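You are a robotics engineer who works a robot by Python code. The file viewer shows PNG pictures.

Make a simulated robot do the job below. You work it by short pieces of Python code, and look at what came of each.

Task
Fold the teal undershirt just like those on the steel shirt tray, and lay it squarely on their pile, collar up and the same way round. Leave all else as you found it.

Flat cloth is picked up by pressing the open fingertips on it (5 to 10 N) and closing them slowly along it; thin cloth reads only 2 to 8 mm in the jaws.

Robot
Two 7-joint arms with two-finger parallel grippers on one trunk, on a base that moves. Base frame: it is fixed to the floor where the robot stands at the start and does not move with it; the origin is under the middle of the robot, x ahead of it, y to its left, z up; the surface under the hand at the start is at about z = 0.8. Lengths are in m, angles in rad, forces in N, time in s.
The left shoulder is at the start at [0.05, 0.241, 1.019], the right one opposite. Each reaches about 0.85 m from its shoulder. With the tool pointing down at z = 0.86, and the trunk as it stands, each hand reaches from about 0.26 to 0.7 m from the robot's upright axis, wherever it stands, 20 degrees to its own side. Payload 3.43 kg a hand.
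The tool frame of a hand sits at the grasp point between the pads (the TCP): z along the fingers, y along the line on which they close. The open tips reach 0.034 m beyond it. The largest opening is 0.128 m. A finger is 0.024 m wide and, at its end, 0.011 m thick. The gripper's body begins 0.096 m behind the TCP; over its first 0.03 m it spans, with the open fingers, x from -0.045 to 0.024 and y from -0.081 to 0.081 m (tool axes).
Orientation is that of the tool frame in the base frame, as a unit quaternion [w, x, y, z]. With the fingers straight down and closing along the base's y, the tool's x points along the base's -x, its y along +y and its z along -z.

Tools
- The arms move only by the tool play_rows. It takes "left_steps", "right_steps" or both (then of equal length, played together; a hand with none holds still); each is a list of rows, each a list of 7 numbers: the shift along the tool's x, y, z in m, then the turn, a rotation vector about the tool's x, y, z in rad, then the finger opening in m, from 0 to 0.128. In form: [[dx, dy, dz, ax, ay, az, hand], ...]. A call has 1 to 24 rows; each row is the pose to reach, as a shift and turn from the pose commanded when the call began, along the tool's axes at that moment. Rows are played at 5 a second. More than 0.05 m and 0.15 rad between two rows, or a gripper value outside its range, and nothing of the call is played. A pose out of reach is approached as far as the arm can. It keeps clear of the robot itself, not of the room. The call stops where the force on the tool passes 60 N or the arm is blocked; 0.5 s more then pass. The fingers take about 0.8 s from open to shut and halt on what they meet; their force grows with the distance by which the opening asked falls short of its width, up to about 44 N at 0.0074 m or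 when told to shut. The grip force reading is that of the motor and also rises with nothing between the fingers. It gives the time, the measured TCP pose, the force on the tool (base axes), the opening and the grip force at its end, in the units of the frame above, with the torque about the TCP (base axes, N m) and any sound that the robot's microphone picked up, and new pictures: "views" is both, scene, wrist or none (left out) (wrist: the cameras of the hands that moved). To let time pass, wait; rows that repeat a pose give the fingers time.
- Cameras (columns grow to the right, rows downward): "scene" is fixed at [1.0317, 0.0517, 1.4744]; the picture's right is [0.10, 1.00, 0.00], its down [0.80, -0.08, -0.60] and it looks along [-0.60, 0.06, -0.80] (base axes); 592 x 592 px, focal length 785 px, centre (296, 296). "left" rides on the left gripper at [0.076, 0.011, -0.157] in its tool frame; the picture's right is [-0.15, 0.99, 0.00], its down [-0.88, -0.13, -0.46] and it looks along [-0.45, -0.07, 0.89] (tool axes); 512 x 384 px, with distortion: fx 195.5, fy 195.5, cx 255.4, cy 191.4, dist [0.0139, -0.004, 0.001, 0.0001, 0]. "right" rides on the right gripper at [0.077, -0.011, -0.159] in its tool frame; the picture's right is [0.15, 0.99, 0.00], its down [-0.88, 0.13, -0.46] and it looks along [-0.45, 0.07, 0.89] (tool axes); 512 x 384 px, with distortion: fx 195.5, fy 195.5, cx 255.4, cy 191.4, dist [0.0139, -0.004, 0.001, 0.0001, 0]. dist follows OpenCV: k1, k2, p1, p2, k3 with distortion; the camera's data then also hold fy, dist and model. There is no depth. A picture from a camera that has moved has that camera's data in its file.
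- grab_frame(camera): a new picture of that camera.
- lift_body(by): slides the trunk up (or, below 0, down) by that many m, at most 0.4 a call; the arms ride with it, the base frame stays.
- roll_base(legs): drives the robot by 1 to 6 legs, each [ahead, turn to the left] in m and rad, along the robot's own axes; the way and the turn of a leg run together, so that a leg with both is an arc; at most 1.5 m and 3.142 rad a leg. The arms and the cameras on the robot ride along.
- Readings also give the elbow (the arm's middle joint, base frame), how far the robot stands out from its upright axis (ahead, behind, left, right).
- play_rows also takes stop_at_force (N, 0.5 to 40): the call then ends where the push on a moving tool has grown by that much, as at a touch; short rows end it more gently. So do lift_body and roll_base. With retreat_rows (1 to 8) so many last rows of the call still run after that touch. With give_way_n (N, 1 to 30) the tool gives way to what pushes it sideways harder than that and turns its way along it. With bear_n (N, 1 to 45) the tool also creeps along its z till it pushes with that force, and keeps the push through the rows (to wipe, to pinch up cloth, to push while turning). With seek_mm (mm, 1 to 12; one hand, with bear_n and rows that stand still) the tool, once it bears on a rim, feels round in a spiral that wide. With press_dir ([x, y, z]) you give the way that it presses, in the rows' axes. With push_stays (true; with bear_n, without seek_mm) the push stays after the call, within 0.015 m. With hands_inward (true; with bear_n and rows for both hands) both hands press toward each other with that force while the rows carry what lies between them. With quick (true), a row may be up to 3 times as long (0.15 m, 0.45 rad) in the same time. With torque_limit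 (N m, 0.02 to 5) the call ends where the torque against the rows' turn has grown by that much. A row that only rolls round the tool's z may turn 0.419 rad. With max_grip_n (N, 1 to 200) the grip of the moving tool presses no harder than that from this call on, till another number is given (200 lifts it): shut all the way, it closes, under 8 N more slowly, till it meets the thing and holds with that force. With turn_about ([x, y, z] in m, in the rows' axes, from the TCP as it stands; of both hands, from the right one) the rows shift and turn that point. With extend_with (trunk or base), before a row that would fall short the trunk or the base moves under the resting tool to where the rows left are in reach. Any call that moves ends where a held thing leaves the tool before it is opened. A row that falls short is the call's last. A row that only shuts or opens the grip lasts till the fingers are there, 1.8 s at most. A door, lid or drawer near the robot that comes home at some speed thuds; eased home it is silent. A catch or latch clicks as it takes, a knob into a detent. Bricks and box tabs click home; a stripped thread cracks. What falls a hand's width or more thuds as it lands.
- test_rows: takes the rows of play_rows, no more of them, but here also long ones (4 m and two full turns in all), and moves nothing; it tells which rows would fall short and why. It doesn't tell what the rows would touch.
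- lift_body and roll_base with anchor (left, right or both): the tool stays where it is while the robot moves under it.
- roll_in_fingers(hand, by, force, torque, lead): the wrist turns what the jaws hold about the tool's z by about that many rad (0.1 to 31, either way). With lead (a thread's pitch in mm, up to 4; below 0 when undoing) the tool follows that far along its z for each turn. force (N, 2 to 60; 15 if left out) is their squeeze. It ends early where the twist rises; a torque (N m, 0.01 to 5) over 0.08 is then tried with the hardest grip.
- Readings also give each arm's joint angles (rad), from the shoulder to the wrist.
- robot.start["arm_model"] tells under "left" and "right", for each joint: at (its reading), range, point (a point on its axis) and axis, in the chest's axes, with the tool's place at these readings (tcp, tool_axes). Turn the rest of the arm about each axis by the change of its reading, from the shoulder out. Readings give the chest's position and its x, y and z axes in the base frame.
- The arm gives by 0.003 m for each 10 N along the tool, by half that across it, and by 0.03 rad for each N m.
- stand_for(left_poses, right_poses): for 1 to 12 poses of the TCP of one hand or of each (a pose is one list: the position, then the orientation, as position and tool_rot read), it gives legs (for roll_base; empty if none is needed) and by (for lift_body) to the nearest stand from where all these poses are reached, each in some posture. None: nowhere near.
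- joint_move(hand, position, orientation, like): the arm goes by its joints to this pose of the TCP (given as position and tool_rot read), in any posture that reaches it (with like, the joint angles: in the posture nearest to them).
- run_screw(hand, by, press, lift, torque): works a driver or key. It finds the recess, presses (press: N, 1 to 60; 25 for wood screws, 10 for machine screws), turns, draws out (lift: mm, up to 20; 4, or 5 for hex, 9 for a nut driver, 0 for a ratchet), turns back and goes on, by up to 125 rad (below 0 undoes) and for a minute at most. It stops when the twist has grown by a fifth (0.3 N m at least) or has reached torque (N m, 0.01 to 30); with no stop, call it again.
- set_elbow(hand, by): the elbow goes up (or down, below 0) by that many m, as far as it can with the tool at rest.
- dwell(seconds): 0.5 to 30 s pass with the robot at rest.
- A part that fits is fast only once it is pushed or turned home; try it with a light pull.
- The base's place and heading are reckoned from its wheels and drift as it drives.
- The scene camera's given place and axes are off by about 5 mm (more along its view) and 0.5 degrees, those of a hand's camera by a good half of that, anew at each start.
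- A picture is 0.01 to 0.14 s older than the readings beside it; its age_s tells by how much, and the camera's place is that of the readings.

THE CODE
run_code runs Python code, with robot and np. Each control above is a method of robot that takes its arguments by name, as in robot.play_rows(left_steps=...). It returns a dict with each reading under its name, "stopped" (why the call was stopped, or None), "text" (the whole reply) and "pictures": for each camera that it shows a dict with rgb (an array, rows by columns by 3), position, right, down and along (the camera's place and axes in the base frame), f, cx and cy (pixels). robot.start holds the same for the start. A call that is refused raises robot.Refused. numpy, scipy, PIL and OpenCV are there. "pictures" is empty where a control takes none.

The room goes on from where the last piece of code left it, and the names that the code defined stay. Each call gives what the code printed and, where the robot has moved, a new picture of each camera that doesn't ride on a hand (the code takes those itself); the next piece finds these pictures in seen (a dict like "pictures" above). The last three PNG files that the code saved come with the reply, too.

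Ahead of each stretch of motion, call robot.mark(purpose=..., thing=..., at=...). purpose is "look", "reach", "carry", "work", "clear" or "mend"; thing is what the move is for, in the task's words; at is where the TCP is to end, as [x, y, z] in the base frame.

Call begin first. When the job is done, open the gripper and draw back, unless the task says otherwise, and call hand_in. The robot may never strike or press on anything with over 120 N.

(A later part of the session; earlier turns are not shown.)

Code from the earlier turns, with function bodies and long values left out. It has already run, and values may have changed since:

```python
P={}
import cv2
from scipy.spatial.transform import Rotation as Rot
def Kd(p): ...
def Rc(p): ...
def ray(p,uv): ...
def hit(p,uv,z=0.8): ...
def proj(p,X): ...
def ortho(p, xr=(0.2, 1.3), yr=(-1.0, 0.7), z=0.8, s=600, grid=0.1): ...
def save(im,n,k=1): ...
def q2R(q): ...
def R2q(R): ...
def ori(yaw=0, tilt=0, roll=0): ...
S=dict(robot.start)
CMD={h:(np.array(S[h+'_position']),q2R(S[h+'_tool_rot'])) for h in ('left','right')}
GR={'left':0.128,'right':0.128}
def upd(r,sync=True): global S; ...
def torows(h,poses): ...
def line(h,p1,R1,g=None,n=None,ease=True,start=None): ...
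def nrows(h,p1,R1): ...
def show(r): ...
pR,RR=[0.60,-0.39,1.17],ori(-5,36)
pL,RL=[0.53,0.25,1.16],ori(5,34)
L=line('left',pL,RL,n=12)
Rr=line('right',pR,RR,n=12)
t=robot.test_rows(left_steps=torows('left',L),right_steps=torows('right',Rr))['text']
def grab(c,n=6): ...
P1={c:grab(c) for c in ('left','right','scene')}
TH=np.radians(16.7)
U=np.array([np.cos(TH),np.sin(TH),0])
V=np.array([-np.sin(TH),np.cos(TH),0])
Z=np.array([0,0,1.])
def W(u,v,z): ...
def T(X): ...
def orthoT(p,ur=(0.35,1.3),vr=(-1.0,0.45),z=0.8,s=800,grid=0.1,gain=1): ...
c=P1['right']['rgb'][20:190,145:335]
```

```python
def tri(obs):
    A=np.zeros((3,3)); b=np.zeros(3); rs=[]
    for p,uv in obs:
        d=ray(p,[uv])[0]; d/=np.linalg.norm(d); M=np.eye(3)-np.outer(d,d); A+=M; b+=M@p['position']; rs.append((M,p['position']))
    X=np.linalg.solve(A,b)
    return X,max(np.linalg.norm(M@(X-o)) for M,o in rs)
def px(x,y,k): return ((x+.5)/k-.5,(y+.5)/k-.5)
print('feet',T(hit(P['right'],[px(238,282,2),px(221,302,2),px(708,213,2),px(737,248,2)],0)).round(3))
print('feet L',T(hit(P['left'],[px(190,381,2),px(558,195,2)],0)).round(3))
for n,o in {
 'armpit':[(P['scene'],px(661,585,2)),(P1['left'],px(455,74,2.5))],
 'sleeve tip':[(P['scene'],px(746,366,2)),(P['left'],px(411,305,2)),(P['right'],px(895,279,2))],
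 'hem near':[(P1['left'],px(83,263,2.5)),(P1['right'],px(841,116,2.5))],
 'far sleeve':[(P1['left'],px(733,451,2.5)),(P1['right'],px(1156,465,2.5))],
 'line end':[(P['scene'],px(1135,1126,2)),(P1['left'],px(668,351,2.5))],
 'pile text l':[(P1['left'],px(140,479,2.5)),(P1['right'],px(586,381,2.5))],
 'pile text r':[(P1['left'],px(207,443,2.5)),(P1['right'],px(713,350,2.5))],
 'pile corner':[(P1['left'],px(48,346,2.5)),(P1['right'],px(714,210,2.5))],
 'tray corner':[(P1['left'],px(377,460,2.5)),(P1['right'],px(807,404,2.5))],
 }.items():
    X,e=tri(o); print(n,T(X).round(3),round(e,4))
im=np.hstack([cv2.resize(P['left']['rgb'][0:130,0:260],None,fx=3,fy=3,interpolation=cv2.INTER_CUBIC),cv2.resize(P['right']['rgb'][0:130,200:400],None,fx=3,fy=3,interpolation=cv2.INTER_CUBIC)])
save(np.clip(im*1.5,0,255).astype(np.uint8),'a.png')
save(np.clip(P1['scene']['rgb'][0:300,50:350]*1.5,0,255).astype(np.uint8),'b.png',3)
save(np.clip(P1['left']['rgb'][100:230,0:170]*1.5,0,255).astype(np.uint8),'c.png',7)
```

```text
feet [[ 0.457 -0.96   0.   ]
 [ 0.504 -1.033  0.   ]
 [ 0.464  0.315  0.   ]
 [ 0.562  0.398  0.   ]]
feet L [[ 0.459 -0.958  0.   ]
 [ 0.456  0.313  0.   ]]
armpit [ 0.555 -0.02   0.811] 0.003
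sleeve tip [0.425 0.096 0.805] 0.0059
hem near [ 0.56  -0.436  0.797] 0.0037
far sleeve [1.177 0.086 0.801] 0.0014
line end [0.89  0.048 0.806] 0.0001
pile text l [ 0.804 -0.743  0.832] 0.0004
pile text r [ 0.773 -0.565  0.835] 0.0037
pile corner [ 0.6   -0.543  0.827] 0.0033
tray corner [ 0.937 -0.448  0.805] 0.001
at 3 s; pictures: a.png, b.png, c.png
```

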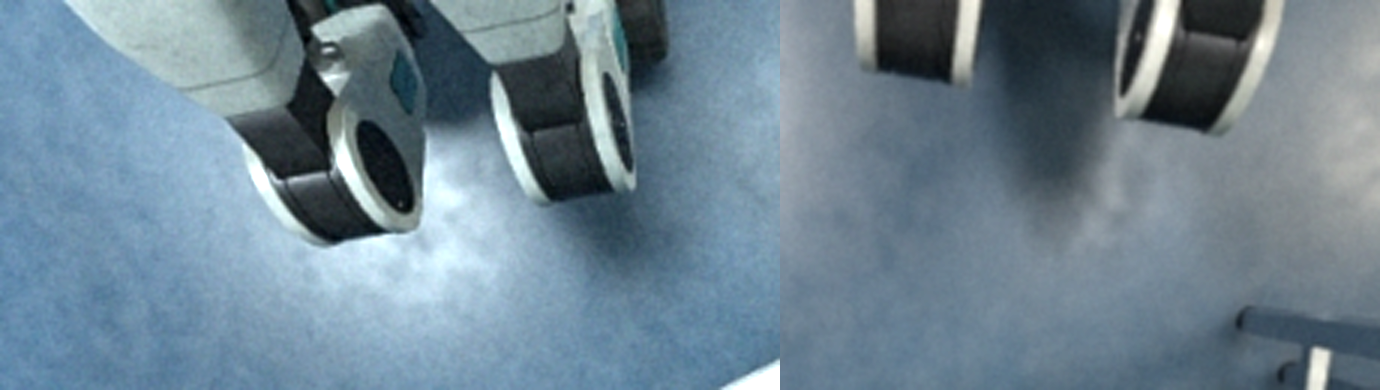

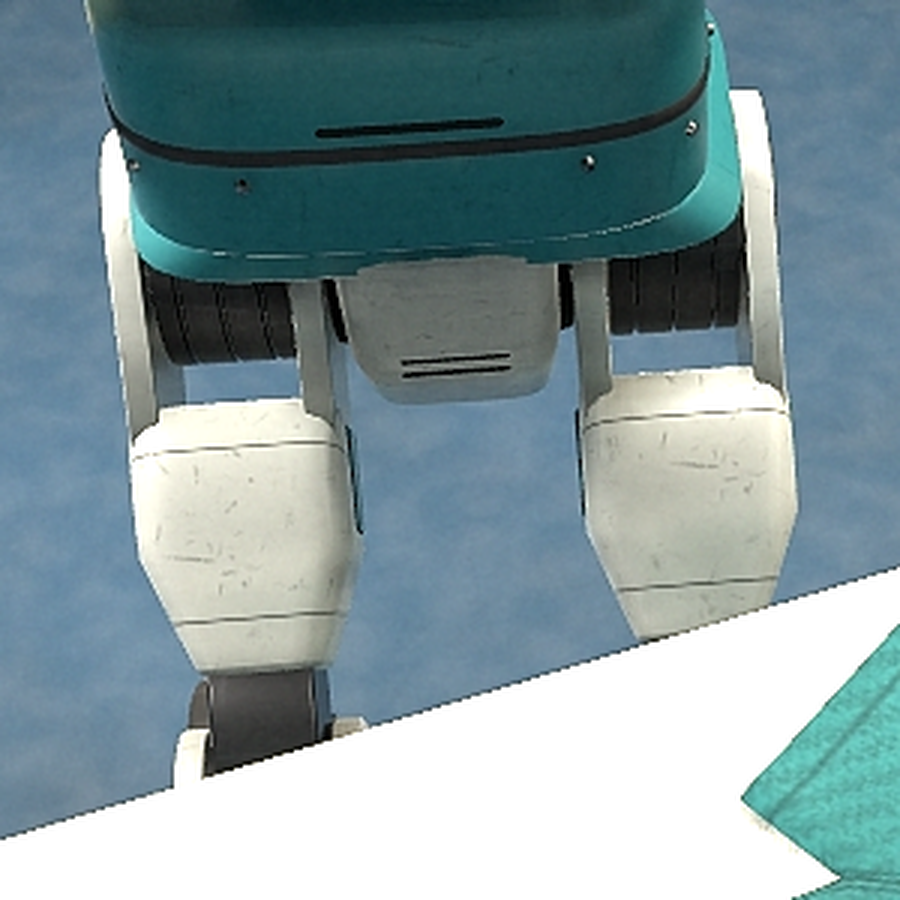

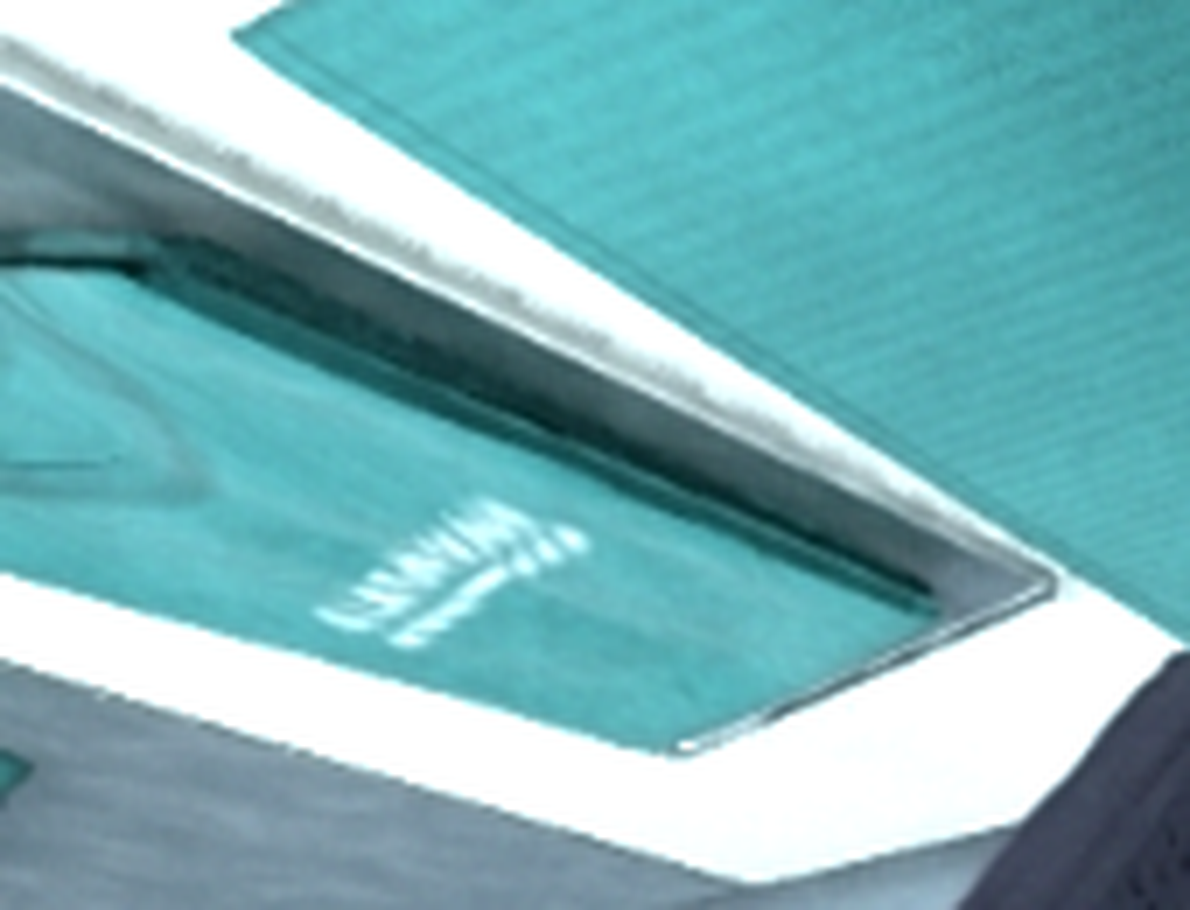

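```python
save(orthoT(P1['right'],(0.48,1.02),(-0.92,-0.42),0.833,2000,0.05,1.3),'a.png')
save(orthoT(P1['left'],(0.48,1.02),(-0.92,-0.42),0.833,2000,0.05,1.3),'b.png')
# knees
for n,o in {
 'Lknee front':[(P['left'],px(582,199,3)),(P['right'],(200+px(1172-780,126,3)[0],px(0,126,3)[1]))],
 'Rknee front':[(P['left'],px(368,239,3)),(P['right'],(200+px(915-780,78,3)[0],px(0,78,3)[1]))],
 }.items():
    X,e=tri(o); print(n,X.round(3),round(e,4))
# trunk front: rays
for uv in [(186,44),(200,88),(202,133),(130,150),(130,205)]:
    for x in (0.10,0.15,0.2):
        d=ray(P['scene'],[uv])[0]; o=P['scene']['position']; print(uv,(o+d*(x-o[0])/d[0]).round(3),end=' ')
    print()
```

```text
Lknee front [0.199 0.127 0.372] 0.002
Rknee front [ 0.198 -0.131  0.353] 0.0042
(186, 44) [ 0.1   -0.007  0.819] (186, 44) [ 0.15  -0.004  0.854] (186, 44) [ 0.2   -0.001  0.89 ] 
(200, 88) [0.1   0.005 0.744] (200, 88) [0.15  0.007 0.783] (200, 88) [0.2   0.01  0.822] 
(202, 133) [ 0.1   -0.     0.659] (202, 133) [0.15  0.002 0.703] (202, 133) [0.2   0.005 0.747] 
(130, 150) [ 0.1   -0.114  0.635] (130, 150) [ 0.15  -0.105  0.68 ] (130, 150) [ 0.2   -0.096  0.725] 
(130, 205) [ 0.1   -0.135  0.513] (130, 205) [ 0.15  -0.125  0.565] (130, 205) [ 0.2   -0.115  0.617]
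at 3 s; pictures: a.png, b.png
```

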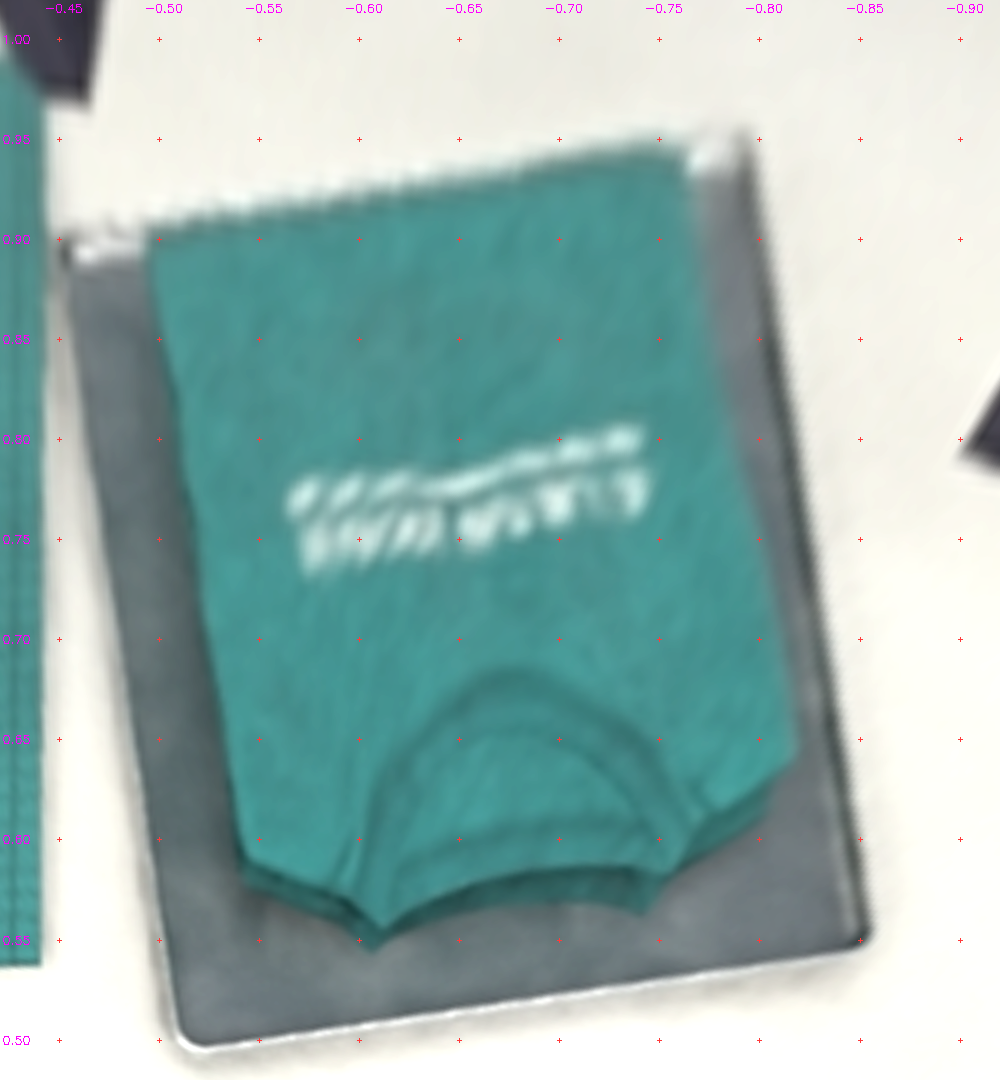

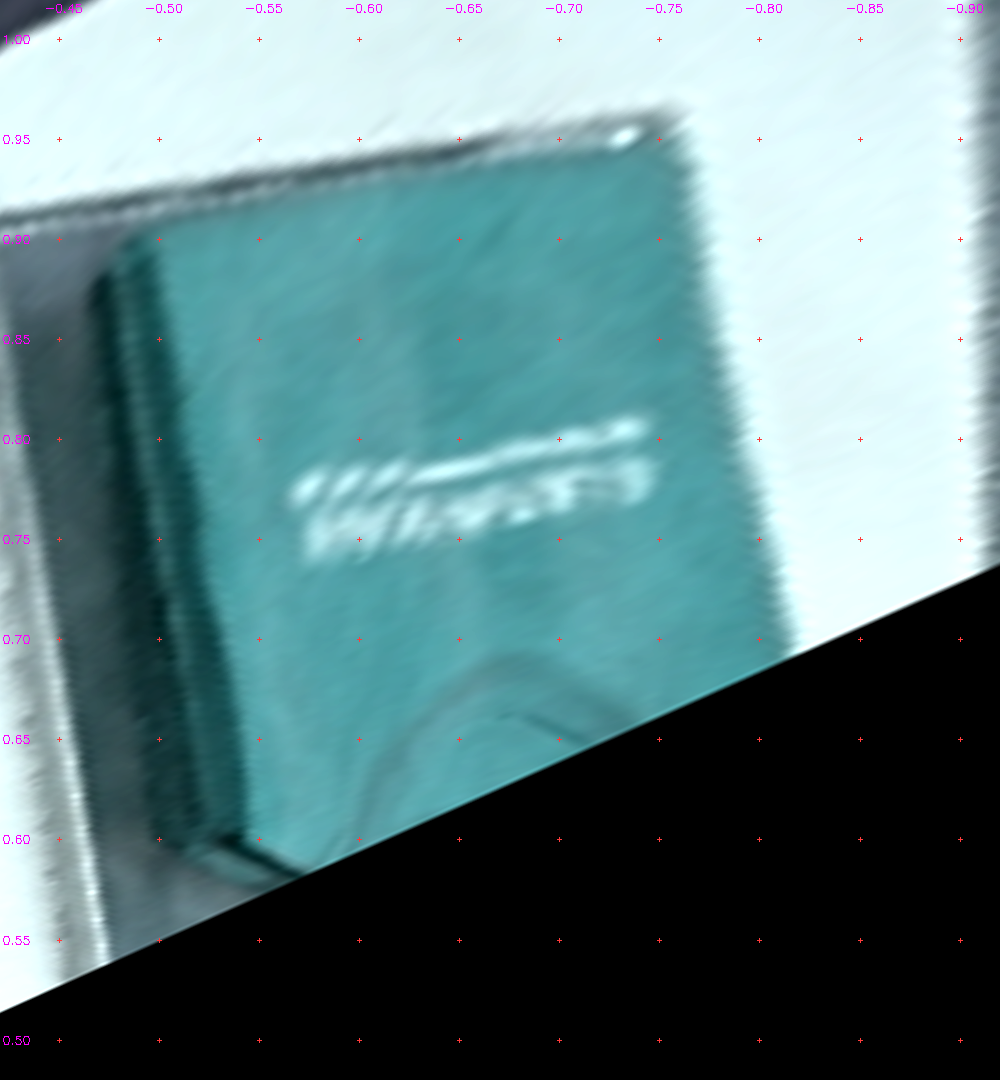

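```python
from scipy.optimize import least_squares
AM=robot.start['arm_model']
def fk(h,q,pts=False):
    m=AM[h]; R=np.eye(3); t=np.zeros(3); out=[]
    for i in range(7):
        a=np.array(m['axis'][i]); p=np.array(m['point'][i])
        out.append(R@p+t)
        Ri=cv2.Rodrigues(a/np.linalg.norm(a)*(q[i]-m['at'][i]))[0]
        t=t+R@(p-Ri@p); R=R@Ri
    pos=R@np.array(m['tcp'])+t; Rt=R@np.array(m['tool_axes']).T
    return (pos,Rt,out) if pts else (pos,Rt)
def ik(h,p,R,q0,wc=0.01,w0=0.02):
    rg=np.array(AM[h]['range']); mid=rg.mean(1); hw=(rg[:,1]-rg[:,0])/2
    Rm=R.as_matrix()
    def f(q):
        a,b=fk(h,q)
        return np.r_[(a-p)*10,cv2.Rodrigues(Rm.T@b)[0].ravel()*3,wc*5*((q-mid)/hw)**3,w0*(q-q0)]
    s=least_squares(f,np.clip(q0,rg[:,0]+1e-3,rg[:,1]-1e-3),bounds=(rg[:,0],rg[:,1]),max_nfev=40)
    a,b=fk(h,s.x)
    return s.x,np.linalg.norm(a-p),np.min(np.minimum(s.x-rg[:,0],rg[:,1]-s.x))
def chest(stand,p,R):
    # stand=(u,v,heading deg rel. table,z); p,R in table frame
    Rz=Rot.from_euler('z',stand[2],degrees=True)
    return Rz.inv().apply(np.array(p)-[stand[0],stand[1],stand[3]]),Rz.inv()*R
def lean(yaw,fw=0,lf=0):
    # table-frame orientation: yaw, then fingers lean to +u by fw, to +v by lf
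    return Rot.from_euler('x',lf,degrees=True)*Rot.from_euler('y',-fw,degrees=True)*ori(yaw)
def check(h,stand,seq,q0):
    q=np.array(q0); p0,R0=fk(h,q); R0=Rot.from_matrix(R0); res=[]
    for p,R in seq:
        p,R=chest(stand,p,R); rv=(R0.inv()*R).as_rotvec()
        for a in (0.25,0.5,0.75,1):
            q,e,m=ik(h,p0+(p-p0)*a,R0*Rot.from_rotvec(rv*a),q)
        p0,R0=p,R; res.append((round(e,3),round(m,2),q.round(2)))
    return res
print(S['left_joint angles'],S['right_joint angles'])
import time; t0=time.time()
for stand in [(0.125,-0.02,0,1.019),(0.125,-0.02,0,1.17)]:
  for h,v,yaw in (('left',0.195,-90),('right',-0.41,90)):
    seq=[([0.666,v,0.836],lean(yaw)),([0.82,v,1.09],lean(yaw,30)),([0.6,v,0.92],lean(yaw,30)),([0.48,v,0.845],lean(yaw,30))]
    print(stand,h)
    for x in check(h,stand,seq,S[h+'_joint angles']): print('  ',x)
print(time.time()-t0)
```

```text
[-0.478, 2.51, 1.056, 1.435, 1.963, -1.471, 0.745] [2.211, 0.74, -1.461, 1.002, -1.674, 1.695, -2.819]
(0.125, -0.02, 0, 1.019) left
   (np.float64(0.002), np.float64(0.0), array([-1.15,  2.57,  1.07,  1.41,  1.96, -1.38, -0.87]))
   (np.float64(0.043), np.float64(0.0), array([-1.09,  2.57,  1.57,  1.15,  1.54, -1.42, -1.  ]))
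   (np.float64(0.0), np.float64(0.26), array([-0.67,  2.3 ,  0.9 ,  2.15,  1.58, -1.11, -0.35]))
   (np.float64(0.023), np.float64(0.0), array([-0.64,  2.25,  0.77,  2.51,  1.39, -1.1 , -0.02]))
(0.125, -0.02, 0, 1.019) right
   (np.float64(0.128), np.float64(0.0), array([ 2.25,  0.73, -2.57,  2.1 , -1.93,  1.  , -3.  ]))
   (np.float64(0.112), np.float64(0.0), array([ 2.48,  0.68, -2.57,  1.73, -2.16,  0.71, -3.  ]))
   (np.float64(0.099), np.float64(0.0), array([ 2.56,  0.93, -2.57,  2.38, -2.09,  1.16, -3.  ]))
   (np.float64(0.099), np.float64(0.0), array([ 2.42,  1.03, -2.57,  2.51, -2.12,  1.28, -3.  ]))
(0.125, -0.02, 0, 1.17) left
   (np.float64(0.042), np.float64(0.0), array([-1.15,  2.57,  0.67,  1.6 ,  1.97, -0.86, -0.84]))
   (np.float64(0.02), np.float64(0.0), array([-1.15,  2.57,  1.24,  1.26,  1.6 , -1.13, -0.88]))
   (np.float64(0.0), np.float64(0.18), array([-0.98,  2.39,  0.7 ,  2.2 ,  1.05, -0.9 ,  0.04]))
   (np.float64(0.002), np.float64(0.0), array([-1.15,  2.45,  0.48,  2.51,  0.48, -1.08,  0.6 ]))
(0.125, -0.02, 0, 1.17) right
   (np.float64(0.095), np.float64(0.0), array([ 1.86,  0.76, -2.57,  1.88, -2.22,  0.79, -3.  ]))
   (np.float64(0.082), np.float64(0.0), array([ 2.22,  0.74, -2.57,  1.68, -2.33,  0.6 , -3.  ]))
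   (np.float64(0.067), np.float64(0.0), array([ 2.08,  1.08, -2.57,  2.22, -2.54,  0.98, -3.  ]))
   (np.float64(0.06), np.float64(0.0), array([ 1.79,  1.32, -2.57,  2.41, -2.86,  1.08, -3.  ]))
1.1208834648132324
at 3 s; pictures: none, as the robot has not moved
```

```python
def pr(res):
    for e,m,q in res: print('    ',float(e),float(m),q)
for z in (1.019,1.12,1.2):
  stand=(0.125,-0.05,0,z)
  for h,v,yaw in (('left',0.195,90),('right',-0.41,-90)):
    seq=[([0.666,v,1.0],lean(0)),([0.666,v,0.836],lean(yaw)),([0.80,v,1.09],lean(yaw,30)),([0.6,v,0.92],lean(yaw,30)),([0.49,v,0.845],lean(yaw,25))]
    print(stand,h,yaw); pr(check(h,stand,seq,S[h+'_joint angles']))
rng=np.random.default_rng(0)
def allik(h,stand,p,R,n=25):
    p,R=chest(stand,p,R); rg=np.array(AM[h]['range']); out=[]
    for i in range(n):
        q=rg[:,0]+(rg[:,1]-rg[:,0])*rng.random(7)
        for k in range(3): q,e,m=ik(h,p,R,q,w0=0.003)
        if e<0.003 and not any(np.abs(q-o[1]).max()<0.4 for o in out): out.append((round(float(m),2),q.round(2),fk(h,q,True)[2][3].round(2)))
    return sorted(out,key=lambda x:-x[0])
for h,v in (('left',0.195),('right',-0.41)):
    for yaw in (-90,90):
        print(h,yaw)
        for o in allik(h,(0.125,-0.05,0,1.12),[0.666,v,0.836],lean(yaw),14): print('   ',o)
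```

```text
(0.125, -0.05, 0, 1.019) left 90
     0.003 0.0 [-1.1   2.57  1.47  1.15  1.87 -1.87  0.61]
     0.0 0.01 [-1.07  2.56  0.92  1.39  2.05 -1.32  2.18]
     0.024 0.0 [-1.07  2.57  1.56  1.09  1.56 -1.48  2.09]
     0.0 0.3 [-0.59  2.23  0.8   2.15  1.59 -1.09  2.7 ]
     0.005 0.0 [-0.54  2.09  0.65  2.51  1.44 -1.12  2.93]
(0.125, -0.05, 0, 1.019) right -90
     0.0 0.15 [ 2.13  0.71 -1.86  1.04 -1.25  1.86 -2.83]
     0.0 0.43 [ 1.82  0.87 -1.81  1.31 -1.4   1.57 -1.15]
     0.0 0.48 [ 2.09  0.53 -1.64  0.67 -1.52  1.52 -1.43]
     0.0 0.44 [ 1.81  1.36 -1.47  2.07 -1.71  1.44 -0.85]
     0.0 0.08 [ 1.28  1.69 -1.13  2.43 -1.73  1.33 -0.79]
(0.125, -0.05, 0, 1.12) left 90
     0.0 0.01 [-1.01  2.56  1.01  1.33  2.07 -1.48  0.59]
     0.013 0.0 [-1.15  2.57  0.75  1.48  2.03 -1.04  2.21]
     0.003 0.0 [-1.15  2.57  1.41  1.16  1.58 -1.33  2.16]
     0.0 0.08 [-0.85  2.22  0.74  2.22  1.23 -0.97  2.93]
     0.008 0.0 [-1.15  1.95  0.85  2.51  0.95 -1.15  3.  ]
(0.125, -0.05, 0, 1.12) right -90
     0.0 0.26 [ 1.93  0.84 -1.79  1.25 -1.36  1.69 -2.74]
     0.0 0.58 [ 1.56  0.88 -1.7   1.31 -1.54  1.43 -1.14]
     0.0 0.63 [ 1.91  0.73 -1.59  1.04 -1.62  1.38 -1.25]
     0.0 0.38 [ 1.45  1.41 -1.42  2.14 -1.93  1.22 -0.79]
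     0.0 0.1 [ 0.9   1.67 -1.19  2.42 -2.1   1.04 -0.65]
(0.125, -0.05, 0, 1.2) left 90
     0.0 0.01 [-1.11  2.55  0.93  1.4   2.03 -1.3   0.62]
     0.046 0.0 [-1.15  2.57  0.56  1.59  2.02 -0.76  2.23]
     0.0 0.0 [-1.12  2.57  1.1   1.27  1.67 -1.06  2.25]
     0.005 0.0 [-1.15  2.19  0.81  2.17  0.97 -0.94  3.  ]
     0.032 0.0 [-1.15  1.98  0.58  2.39  0.79 -0.9   3.  ]
(0.125, -0.05, 0, 1.2) right -90
     0.0 0.29 [ 1.75  0.88 -1.74  1.32 -1.45  1.57 -2.71]
     0.0 0.7 [ 1.35  0.83 -1.63  1.23 -1.64  1.31 -1.16]
     0.0 0.74 [ 1.74  0.81 -1.54  1.18 -1.71  1.27 -1.18]
     0.0 0.41 [ 1.17  1.38 -1.4   2.1  -2.14  1.05 -0.71]
     0.0 0.2 [ 0.61  1.55 -1.19  2.31 -2.4   0.91 -0.52]
left -90
    (0.59, array([ 1.57,  0.69, -1.73,  1.39, -1.54,  1.42,  2.28]), array([ 0.3 ,  0.42, -0.  ]))
    (0.54, array([ 1.52,  0.69, -1.64,  1.4 ,  1.55, -1.46, -0.86]), array([ 0.3 ,  0.42, -0.02]))
    (0.0, array([ 2.03, -0.4 ,  2.57,  1.39, -2.26, -0.97, -2.11]), array([0.32, 0.13, 0.11]))
left 90
    (0.59, array([ 1.57,  0.69, -1.72,  1.39, -1.55,  1.42, -0.86]), array([ 0.3 ,  0.42, -0.  ]))
    (0.54, array([ 1.51,  0.69, -1.63,  1.39,  1.54, -1.47,  2.28]), array([ 0.3 ,  0.42, -0.02]))
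    (0.0, array([ 2.03, -0.4 ,  2.57,  1.39,  0.88,  0.97, -2.11]), array([0.32, 0.13, 0.11]))
right -90
    (0.57, array([ 1.54,  0.88, -1.68,  1.31, -1.56,  1.44, -1.14]), array([ 0.26, -0.47, -0.01]))
    (0.53, array([ 1.48,  0.88, -1.58,  1.31,  1.54, -1.48,  2.01]), array([ 0.26, -0.47, -0.02]))
    (0.01, array([-1.14,  2.46,  0.62,  1.32, -1.02,  1.06, -1.25]), array([ 0.28, -0.43,  0.09]))
    (0.0, array([-1.15,  2.44,  0.65,  1.32,  2.1 , -1.08,  1.9 ]), array([ 0.28, -0.43,  0.09]))
    (0.0, array([ 1.38, -0.4 ,  1.42,  1.31, -1.38, -1.6 ,  0.68]), array([ 0.34, -0.14, -0.05]))
    (0.0, array([ 1.39, -0.4 ,  1.43,  1.31,  1.75,  1.59, -2.47]), array([ 0.34, -0.14, -0.05]))
right 90
    (0.57, array([ 1.54,  0.88, -1.68,  1.31, -1.56,  1.44,  2.01]), array([ 0.26, -0.47, -0.01]))
    (0.53, array([ 1.48,  0.88, -1.58,  1.31,  1.54, -1.48, -1.14]), array([ 0.26, -0.47, -0.02]))
    (0.11, array([ 1.85, -0.29,  2.22,  1.31,  1.12,  1.13,  0.74]), array([ 0.34, -0.17,  0.07]))
    (0.02, array([-1.14,  2.46,  0.61,  1.32, -1.01,  1.06,  1.89]), array([ 0.28, -0.43,  0.09]))
    (0.0, array([ 1.39, -0.4 ,  1.43,  1.31,  1.75,  1.59,  0.67]), array([ 0.34, -0.14, -0.05]))
at 3 s; pictures: none, as the robot has not moved
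```

```python
qL=[1.52,0.69,-1.64,1.4,1.55,-1.46,-0.86]; qR=[1.54,0.88,-1.68,1.31,-1.56,1.44,-1.14]
for z in (1.12,1.19):
  for h,v,q in (('left',0.195,qL),('right',-0.41,qR)):
    stand=(0.125,-0.02,0,z)
    seq=[([0.666,v,0.836],lean(-90)),([0.80,v,1.10],lean(-90,30)),([0.6,v,0.92],lean(-90,35)),([0.50,v,0.845],lean(-90,30))]
    print(stand,h); pr(check(h,stand,seq,q))
    stand=(0.23,-0.02,0,z)
    seq=[([0.745,v,0.836],lean(-90)),([0.51,v,1.09],lean(-90,-15)),([0.68,v,0.92],lean(-90,-25)),([0.76,v,0.845],lean(-90,-20))]
    print(stand,h); pr(check(h,stand,seq,q))
save(orthoT(P1['scene'],(0.38,0.95),(-0.4,0.4),0.803,1500,0.05),'a.png')
save(orthoT(P1['left'],(0.5,1.1),(-0.1,0.4),0.803,2000,0.05,1.3),'b.png')
```

```text
(0.125, -0.02, 0, 1.12) left
     0.0 0.55 [ 1.52  0.63 -1.65  1.39  1.55 -1.46 -0.8 ]
     0.0 0.57 [ 1.91  0.5  -1.55  1.11  1.45 -1.44 -0.95]
     0.0 0.23 [ 1.56  1.02 -1.59  2.28  0.96 -1.38 -0.25]
     0.005 0.0 [ 1.26  1.1  -1.58  2.51  0.74 -1.46 -0.1 ]
(0.23, -0.02, 0, 1.12) left
     0.0 0.55 [ 1.53  0.69 -1.66  1.53  1.54 -1.45 -0.73]
     0.0 0.14 [ 2.26  0.92 -1.68  2.04  2.4  -1.87 -0.35]
     0.0 0.24 [ 1.78  0.59 -1.87  1.36  2.07 -1.76 -0.84]
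     0.0 0.3 [ 1.56  0.4  -1.77  0.93  1.86 -1.71 -1.06]
(0.125, -0.02, 0, 1.12) right
     0.0 0.56 [ 1.53  0.91 -1.66  1.27 -1.56  1.44 -1.22]
     0.0 0.61 [ 1.93  0.74 -1.58  0.96 -1.6   1.4  -1.35]
     0.0 0.36 [ 1.35  1.52 -1.37  2.15 -1.98  1.08 -0.84]
     0.0 0.14 [ 0.84  1.77 -1.21  2.38 -2.17  0.85 -0.68]
(0.23, -0.02, 0, 1.12) right
     0.0 0.56 [ 1.52  1.   -1.66  1.41 -1.58  1.44 -1.16]
     0.006 0.0 [ 2.97  1.18 -2.56  1.92 -0.92  2.01 -0.97]
     0.0 0.17 [ 1.86  0.85 -2.03  1.23 -1.18  1.83 -1.25]
     0.0 0.28 [ 1.59  0.61 -1.87  0.75 -1.31  1.73 -1.46]
(0.125, -0.02, 0, 1.19) left
     0.0 0.62 [ 1.35  0.6  -1.59  1.33  1.43 -1.38 -0.83]
     0.0 0.64 [ 1.76  0.56 -1.51  1.24  1.34 -1.37 -0.87]
     0.0 0.27 [ 1.27  1.01 -1.53  2.24  0.72 -1.33 -0.23]
     0.0 0.09 [ 0.87  1.07 -1.46  2.42  0.45 -1.4  -0.14]
(0.23, -0.02, 0, 1.19) left
     0.0 0.63 [ 1.35  0.66 -1.61  1.47  1.41 -1.38 -0.75]
     0.0 0.26 [ 2.09  0.97 -1.7   2.18  2.23 -1.75 -0.34]
     0.0 0.32 [ 1.61  0.59 -1.83  1.34  1.95 -1.68 -0.85]
     0.0 0.37 [ 1.4   0.36 -1.7   0.83  1.74 -1.64 -1.11]
(0.125, -0.02, 0, 1.19) right
     0.0 0.68 [ 1.36  0.87 -1.61  1.2  -1.63  1.33 -1.24]
     0.0 0.71 [ 1.77  0.82 -1.54  1.1  -1.68  1.29 -1.28]
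     0.0 0.4 [ 1.1   1.49 -1.35  2.11 -2.18  0.92 -0.75]
     0.0 0.23 [ 0.63  1.65 -1.24  2.28 -2.47  0.74 -0.5 ]
(0.23, -0.02, 0, 1.19) right
     0.0 0.68 [ 1.34  0.96 -1.6   1.34 -1.65  1.33 -1.18]
     0.001 0.0 [ 2.65  1.4  -2.3   2.05 -1.1   2.01 -0.89]
     0.0 0.27 [ 1.67  0.86 -1.94  1.21 -1.27  1.74 -1.26]
     0.0 0.36 [ 1.42  0.55 -1.78  0.62 -1.39  1.65 -1.51]
at 3 s; pictures: a.png, b.png
```

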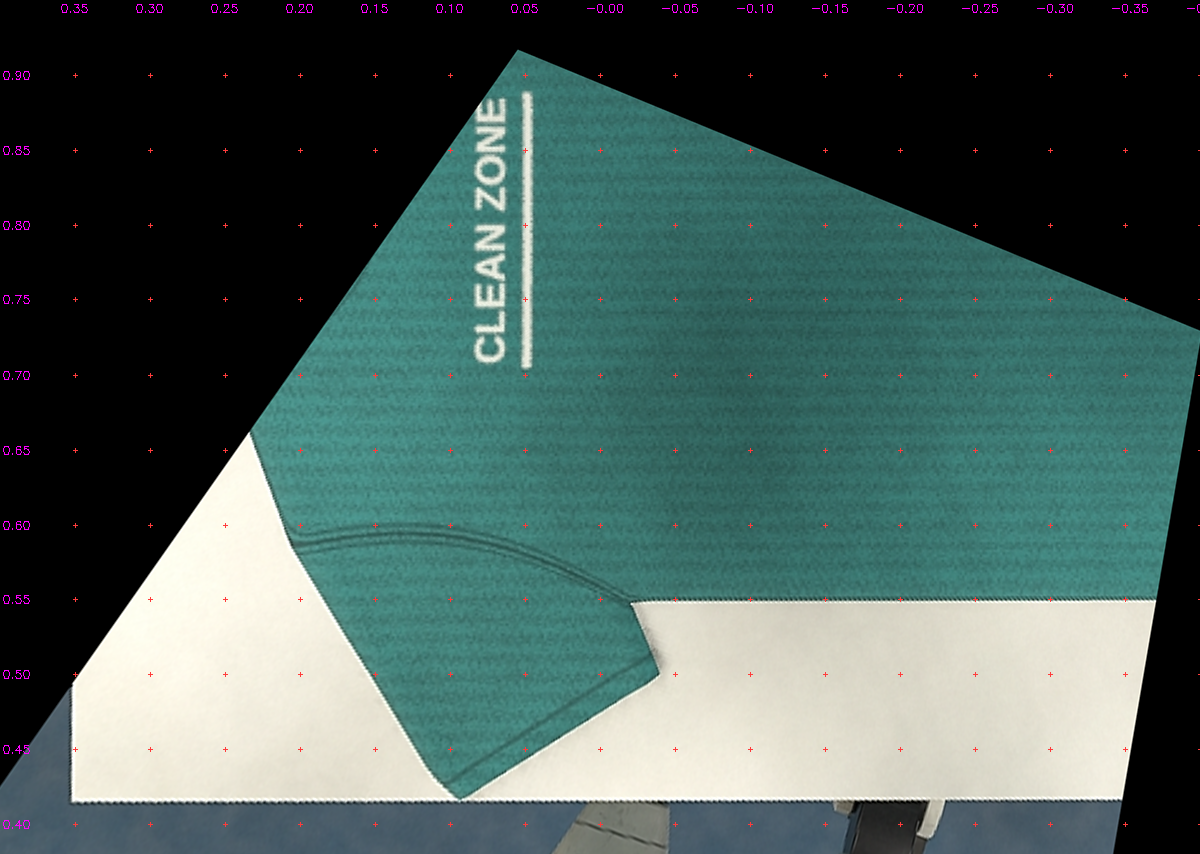

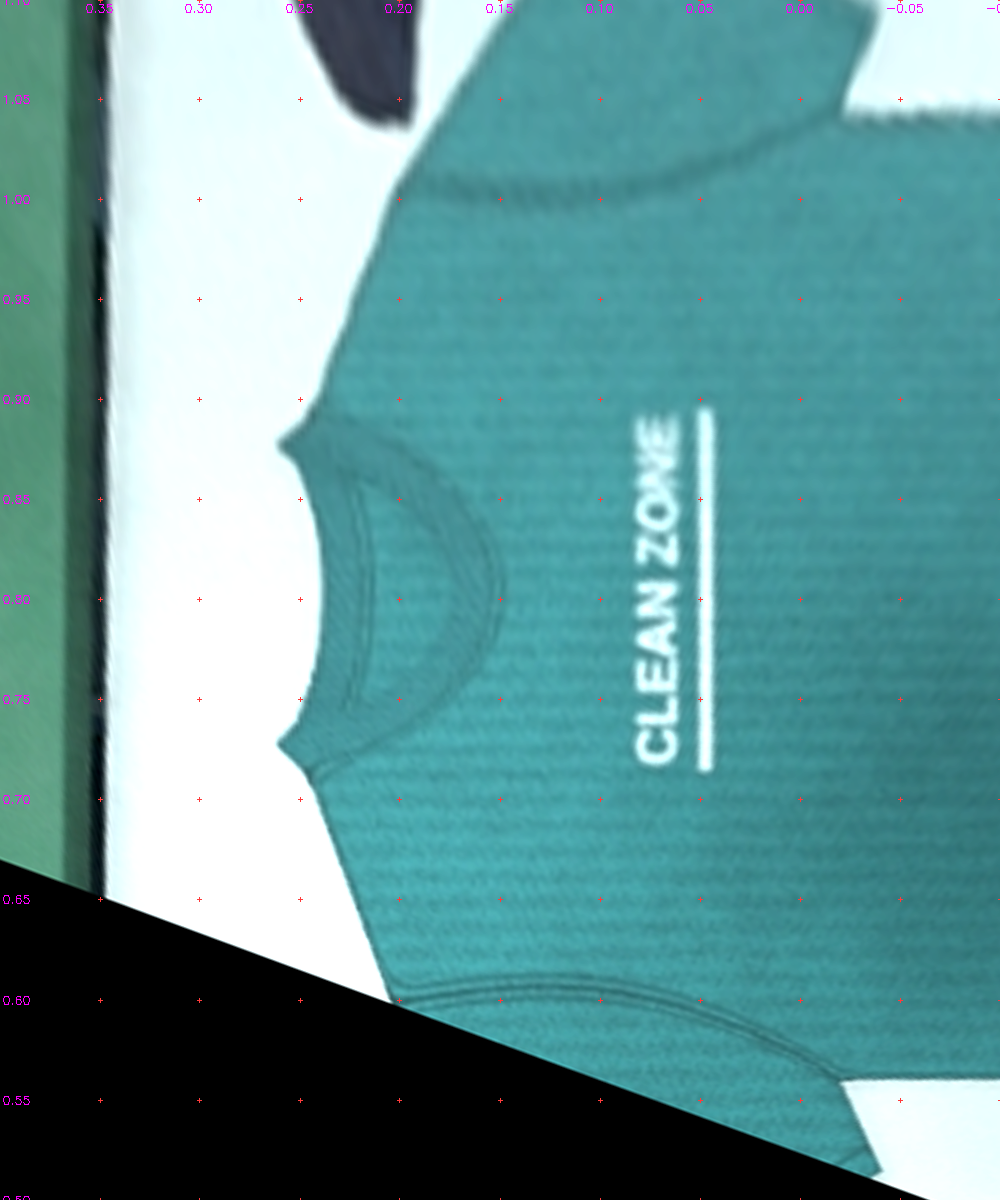

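```python
robot.mark(purpose='reach',thing='teal undershirt',at=[0.55,0.44,1.16])
r=robot.roll_base(legs=[[0.125,0.289]]); upd(r); show(r)
P2={c:grab(c) for c in ('left','right','scene')}
r=robot.lift_body(by=0.17); upd(r); show(r)
P3={c:grab(c) for c in ('left','right','scene')}
save(np.clip(P2['right']['rgb'][:260]*1.3,0,255).astype(np.uint8),'a.png',2.5)
save(orthoT(P3['left'],z=0.802),'b.png'); save(orthoT(P3['right'],z=0.802),'c.png')
```

```text
stopped None
t 4.5
left_position [0.5599, 0.4074, 1.1594]
left_tool_rot [0.286, -0.176, 0.94, 0.052]
left_ft_force [-1.3, 0.0, -1.3]
left_grip_width 0.128
left_finger_force 0.0
right_position [0.8082, -0.1869, 1.1704]
right_tool_rot [0.306, -0.094, 0.947, 0.03]
right_ft_force [0.3, -1.0, 1.8]
right_grip_width 0.128
right_finger_force 0.0
robot x, y, heading [0.1237, 0.0193, 0.286]
chest position [0.1222, 0.018, 1.0183]
stands out [0.64, 0.28, 0.48, 0.5]
stopped None
t 7.2
left_position [0.5604, 0.4074, 1.3286]
left_tool_rot [0.286, -0.176, 0.94, 0.052]
left_ft_force [-0.6, 0.2, -0.2]
left_grip_width 0.128
left_finger_force 0.0
right_position [0.8086, -0.1868, 1.3399]
right_tool_rot [0.306, -0.094, 0.947, 0.03]
right_ft_force [-1.7, 0.0, 0.2]
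right_grip_width 0.128
right_finger_force 0.1
robot x, y, heading [0.121, 0.016, 0.28]
chest position [0.1227, 0.0179, 1.1885]
stands out [0.64, 0.28, 0.48, 0.5]
at 7 s; pictures: scene, a.png, b.png, c.png
```

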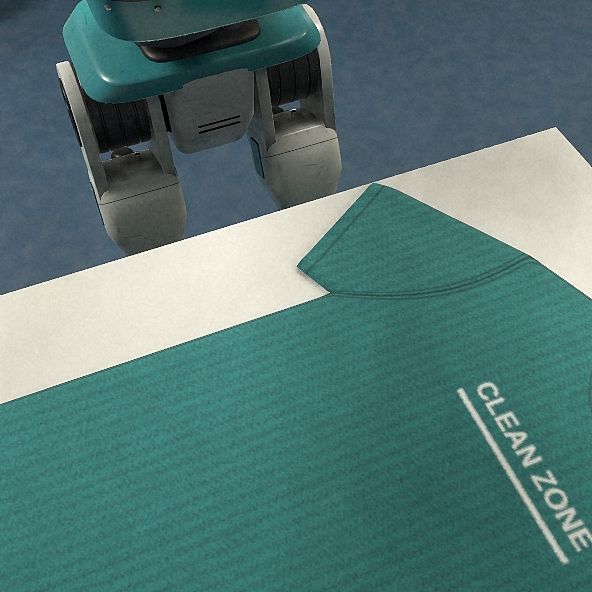

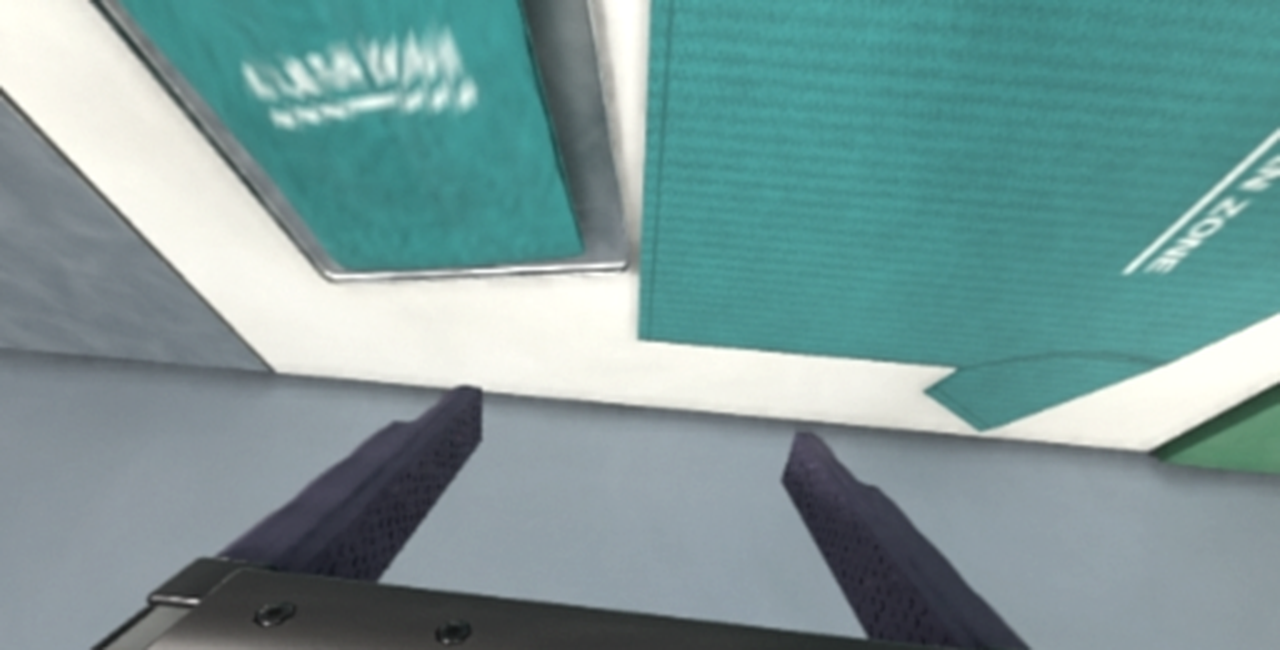

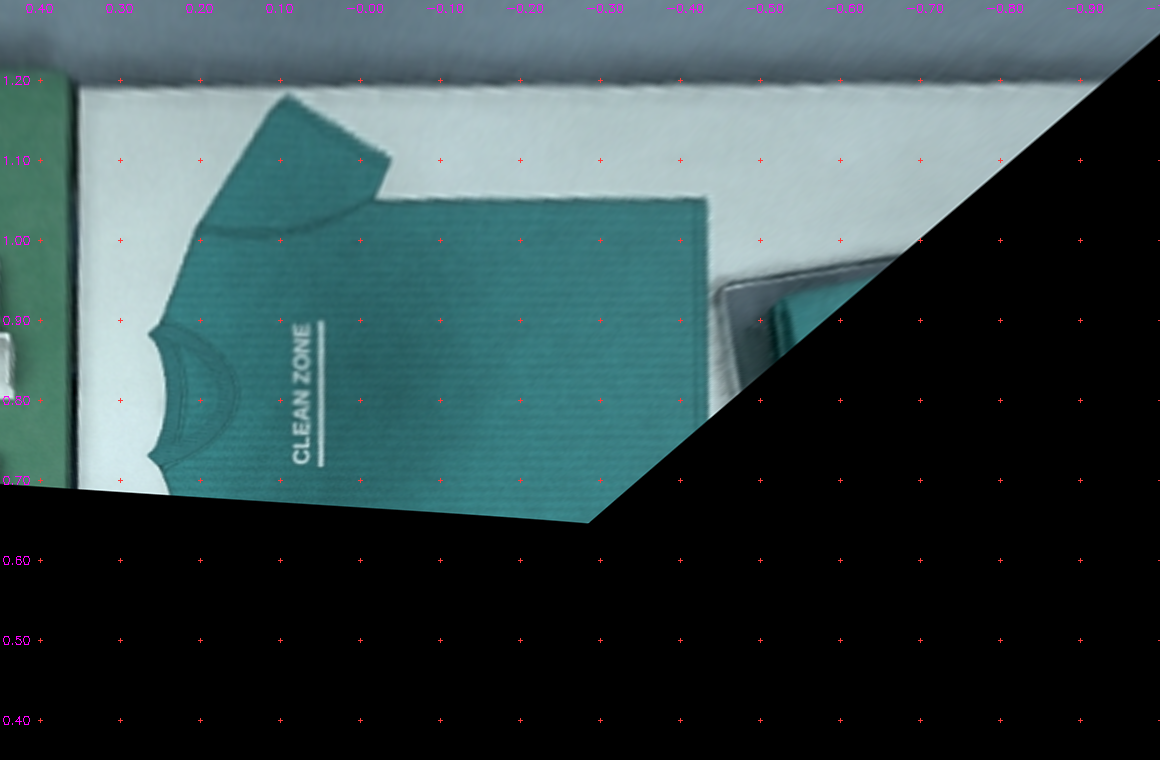

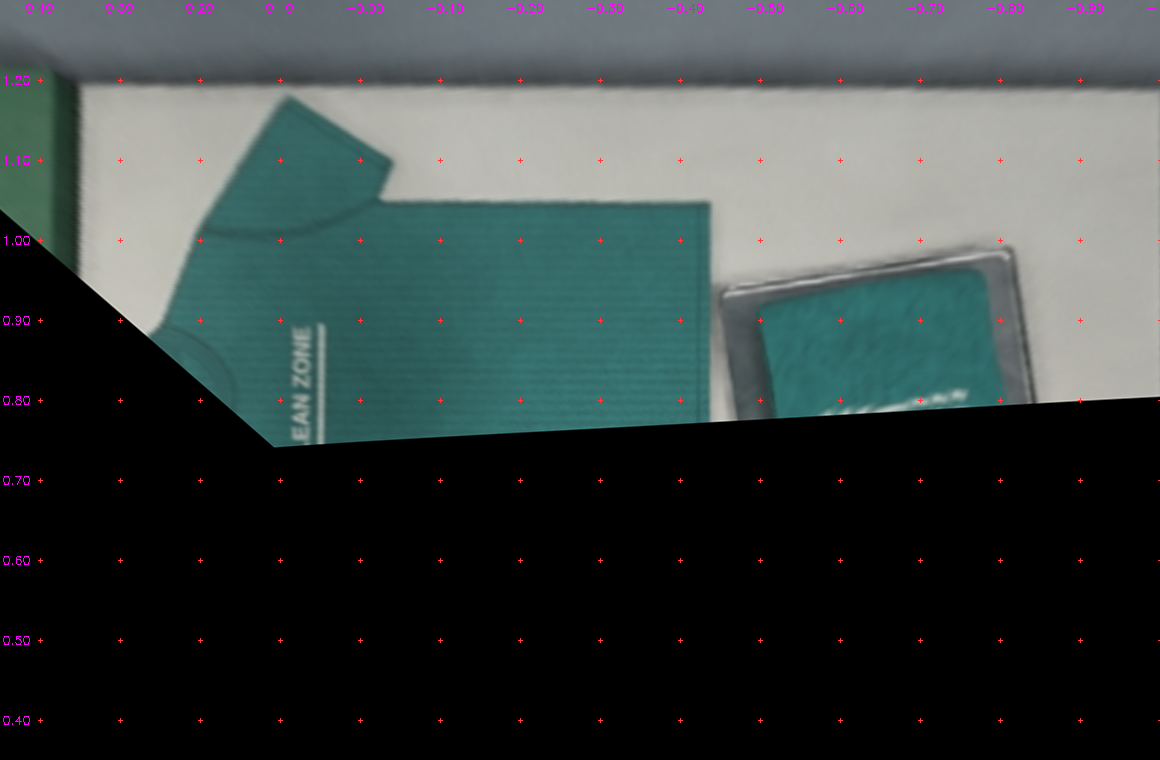

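```python
RT=Rot.from_euler('z',TH)
def LW(yaw,fw=0,lf=0): return RT*lean(yaw,fw,lf)
def showT(r):
    print('stopped',r['stopped'],'t',r['t'])
    for h in ('left','right'):
        R=RT.inv()*q2R(r[h+'_tool_rot'])
        print(h,T(r[h+'_position']).round(4),'z',R.apply([0,0,1]).round(2),'y',R.apply([0,1,0]).round(2),'F',T(r[h+'_ft_force']).round(1),'w',r[h+'_grip_width'],r[h+'_finger_force'],r[h+'_joint angles'])
def go(L=None,R=None,test=True,**kw):
    a={}
    if L: a['left_steps']=torows('left',L)
    if R: a['right_steps']=torows('right',R)
    if test:
        t=robot.test_rows(**a)['text']
        if 'every row is in reach' not in t: print('NOT PLAYED:',t); return None
    r=robot.play_rows(**a,**kw)
    global S; S=r
    for h,X in (('left',L),('right',R)):
        if X:
            GR[h]=X[-1][2]
            if r['stopped'] or 'bear_n' in kw or 'stop_at_force' in kw: CMD[h]=(np.array(r[h+'_position']),q2R(r[h+'_tool_rot']))
            else: CMD[h]=(np.array(X[-1][0]),X[-1][1])
    showT(r); return r
pL=W(0.664,0.195,0.95)
robot.mark(purpose='reach',thing='teal undershirt, near shoulder',at=list(pL))
r=robot.joint_move(hand='left',position=list(pL),orientation=R2q(LW(-90)),like=[1.5,0.6,-1.6,1.35,1.45,-1.45,-0.83]); upd(r); showT(r)
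pl=grab('left'); save(pl['rgb'],'a.png',2); save(orthoT(pl,(0.4,1.0),(-0.1,0.4),0.802,1800,0.05),'b.png')
```

```text
stopped None t 12.8
left [0.6651 0.1951 0.9499] z [-0.  0. -1.] y [ 1. -0. -0.] F [-1.5 -0.6 -2.1] w 0.128 0.1 [1.588, 0.634, -1.606, 1.396, 1.59, -1.553, -0.805]
right [ 0.7205 -0.4115  1.3404] z [ 0.58 -0.06 -0.81] y [ 0.09  1.   -0.  ] F [-0.6  0.4  0.8] w 0.128 0.0 [2.21, 0.74, -1.456, 1.004, -1.681, 1.696, -2.815]
at 13 s; pictures: scene, a.png, b.png
```

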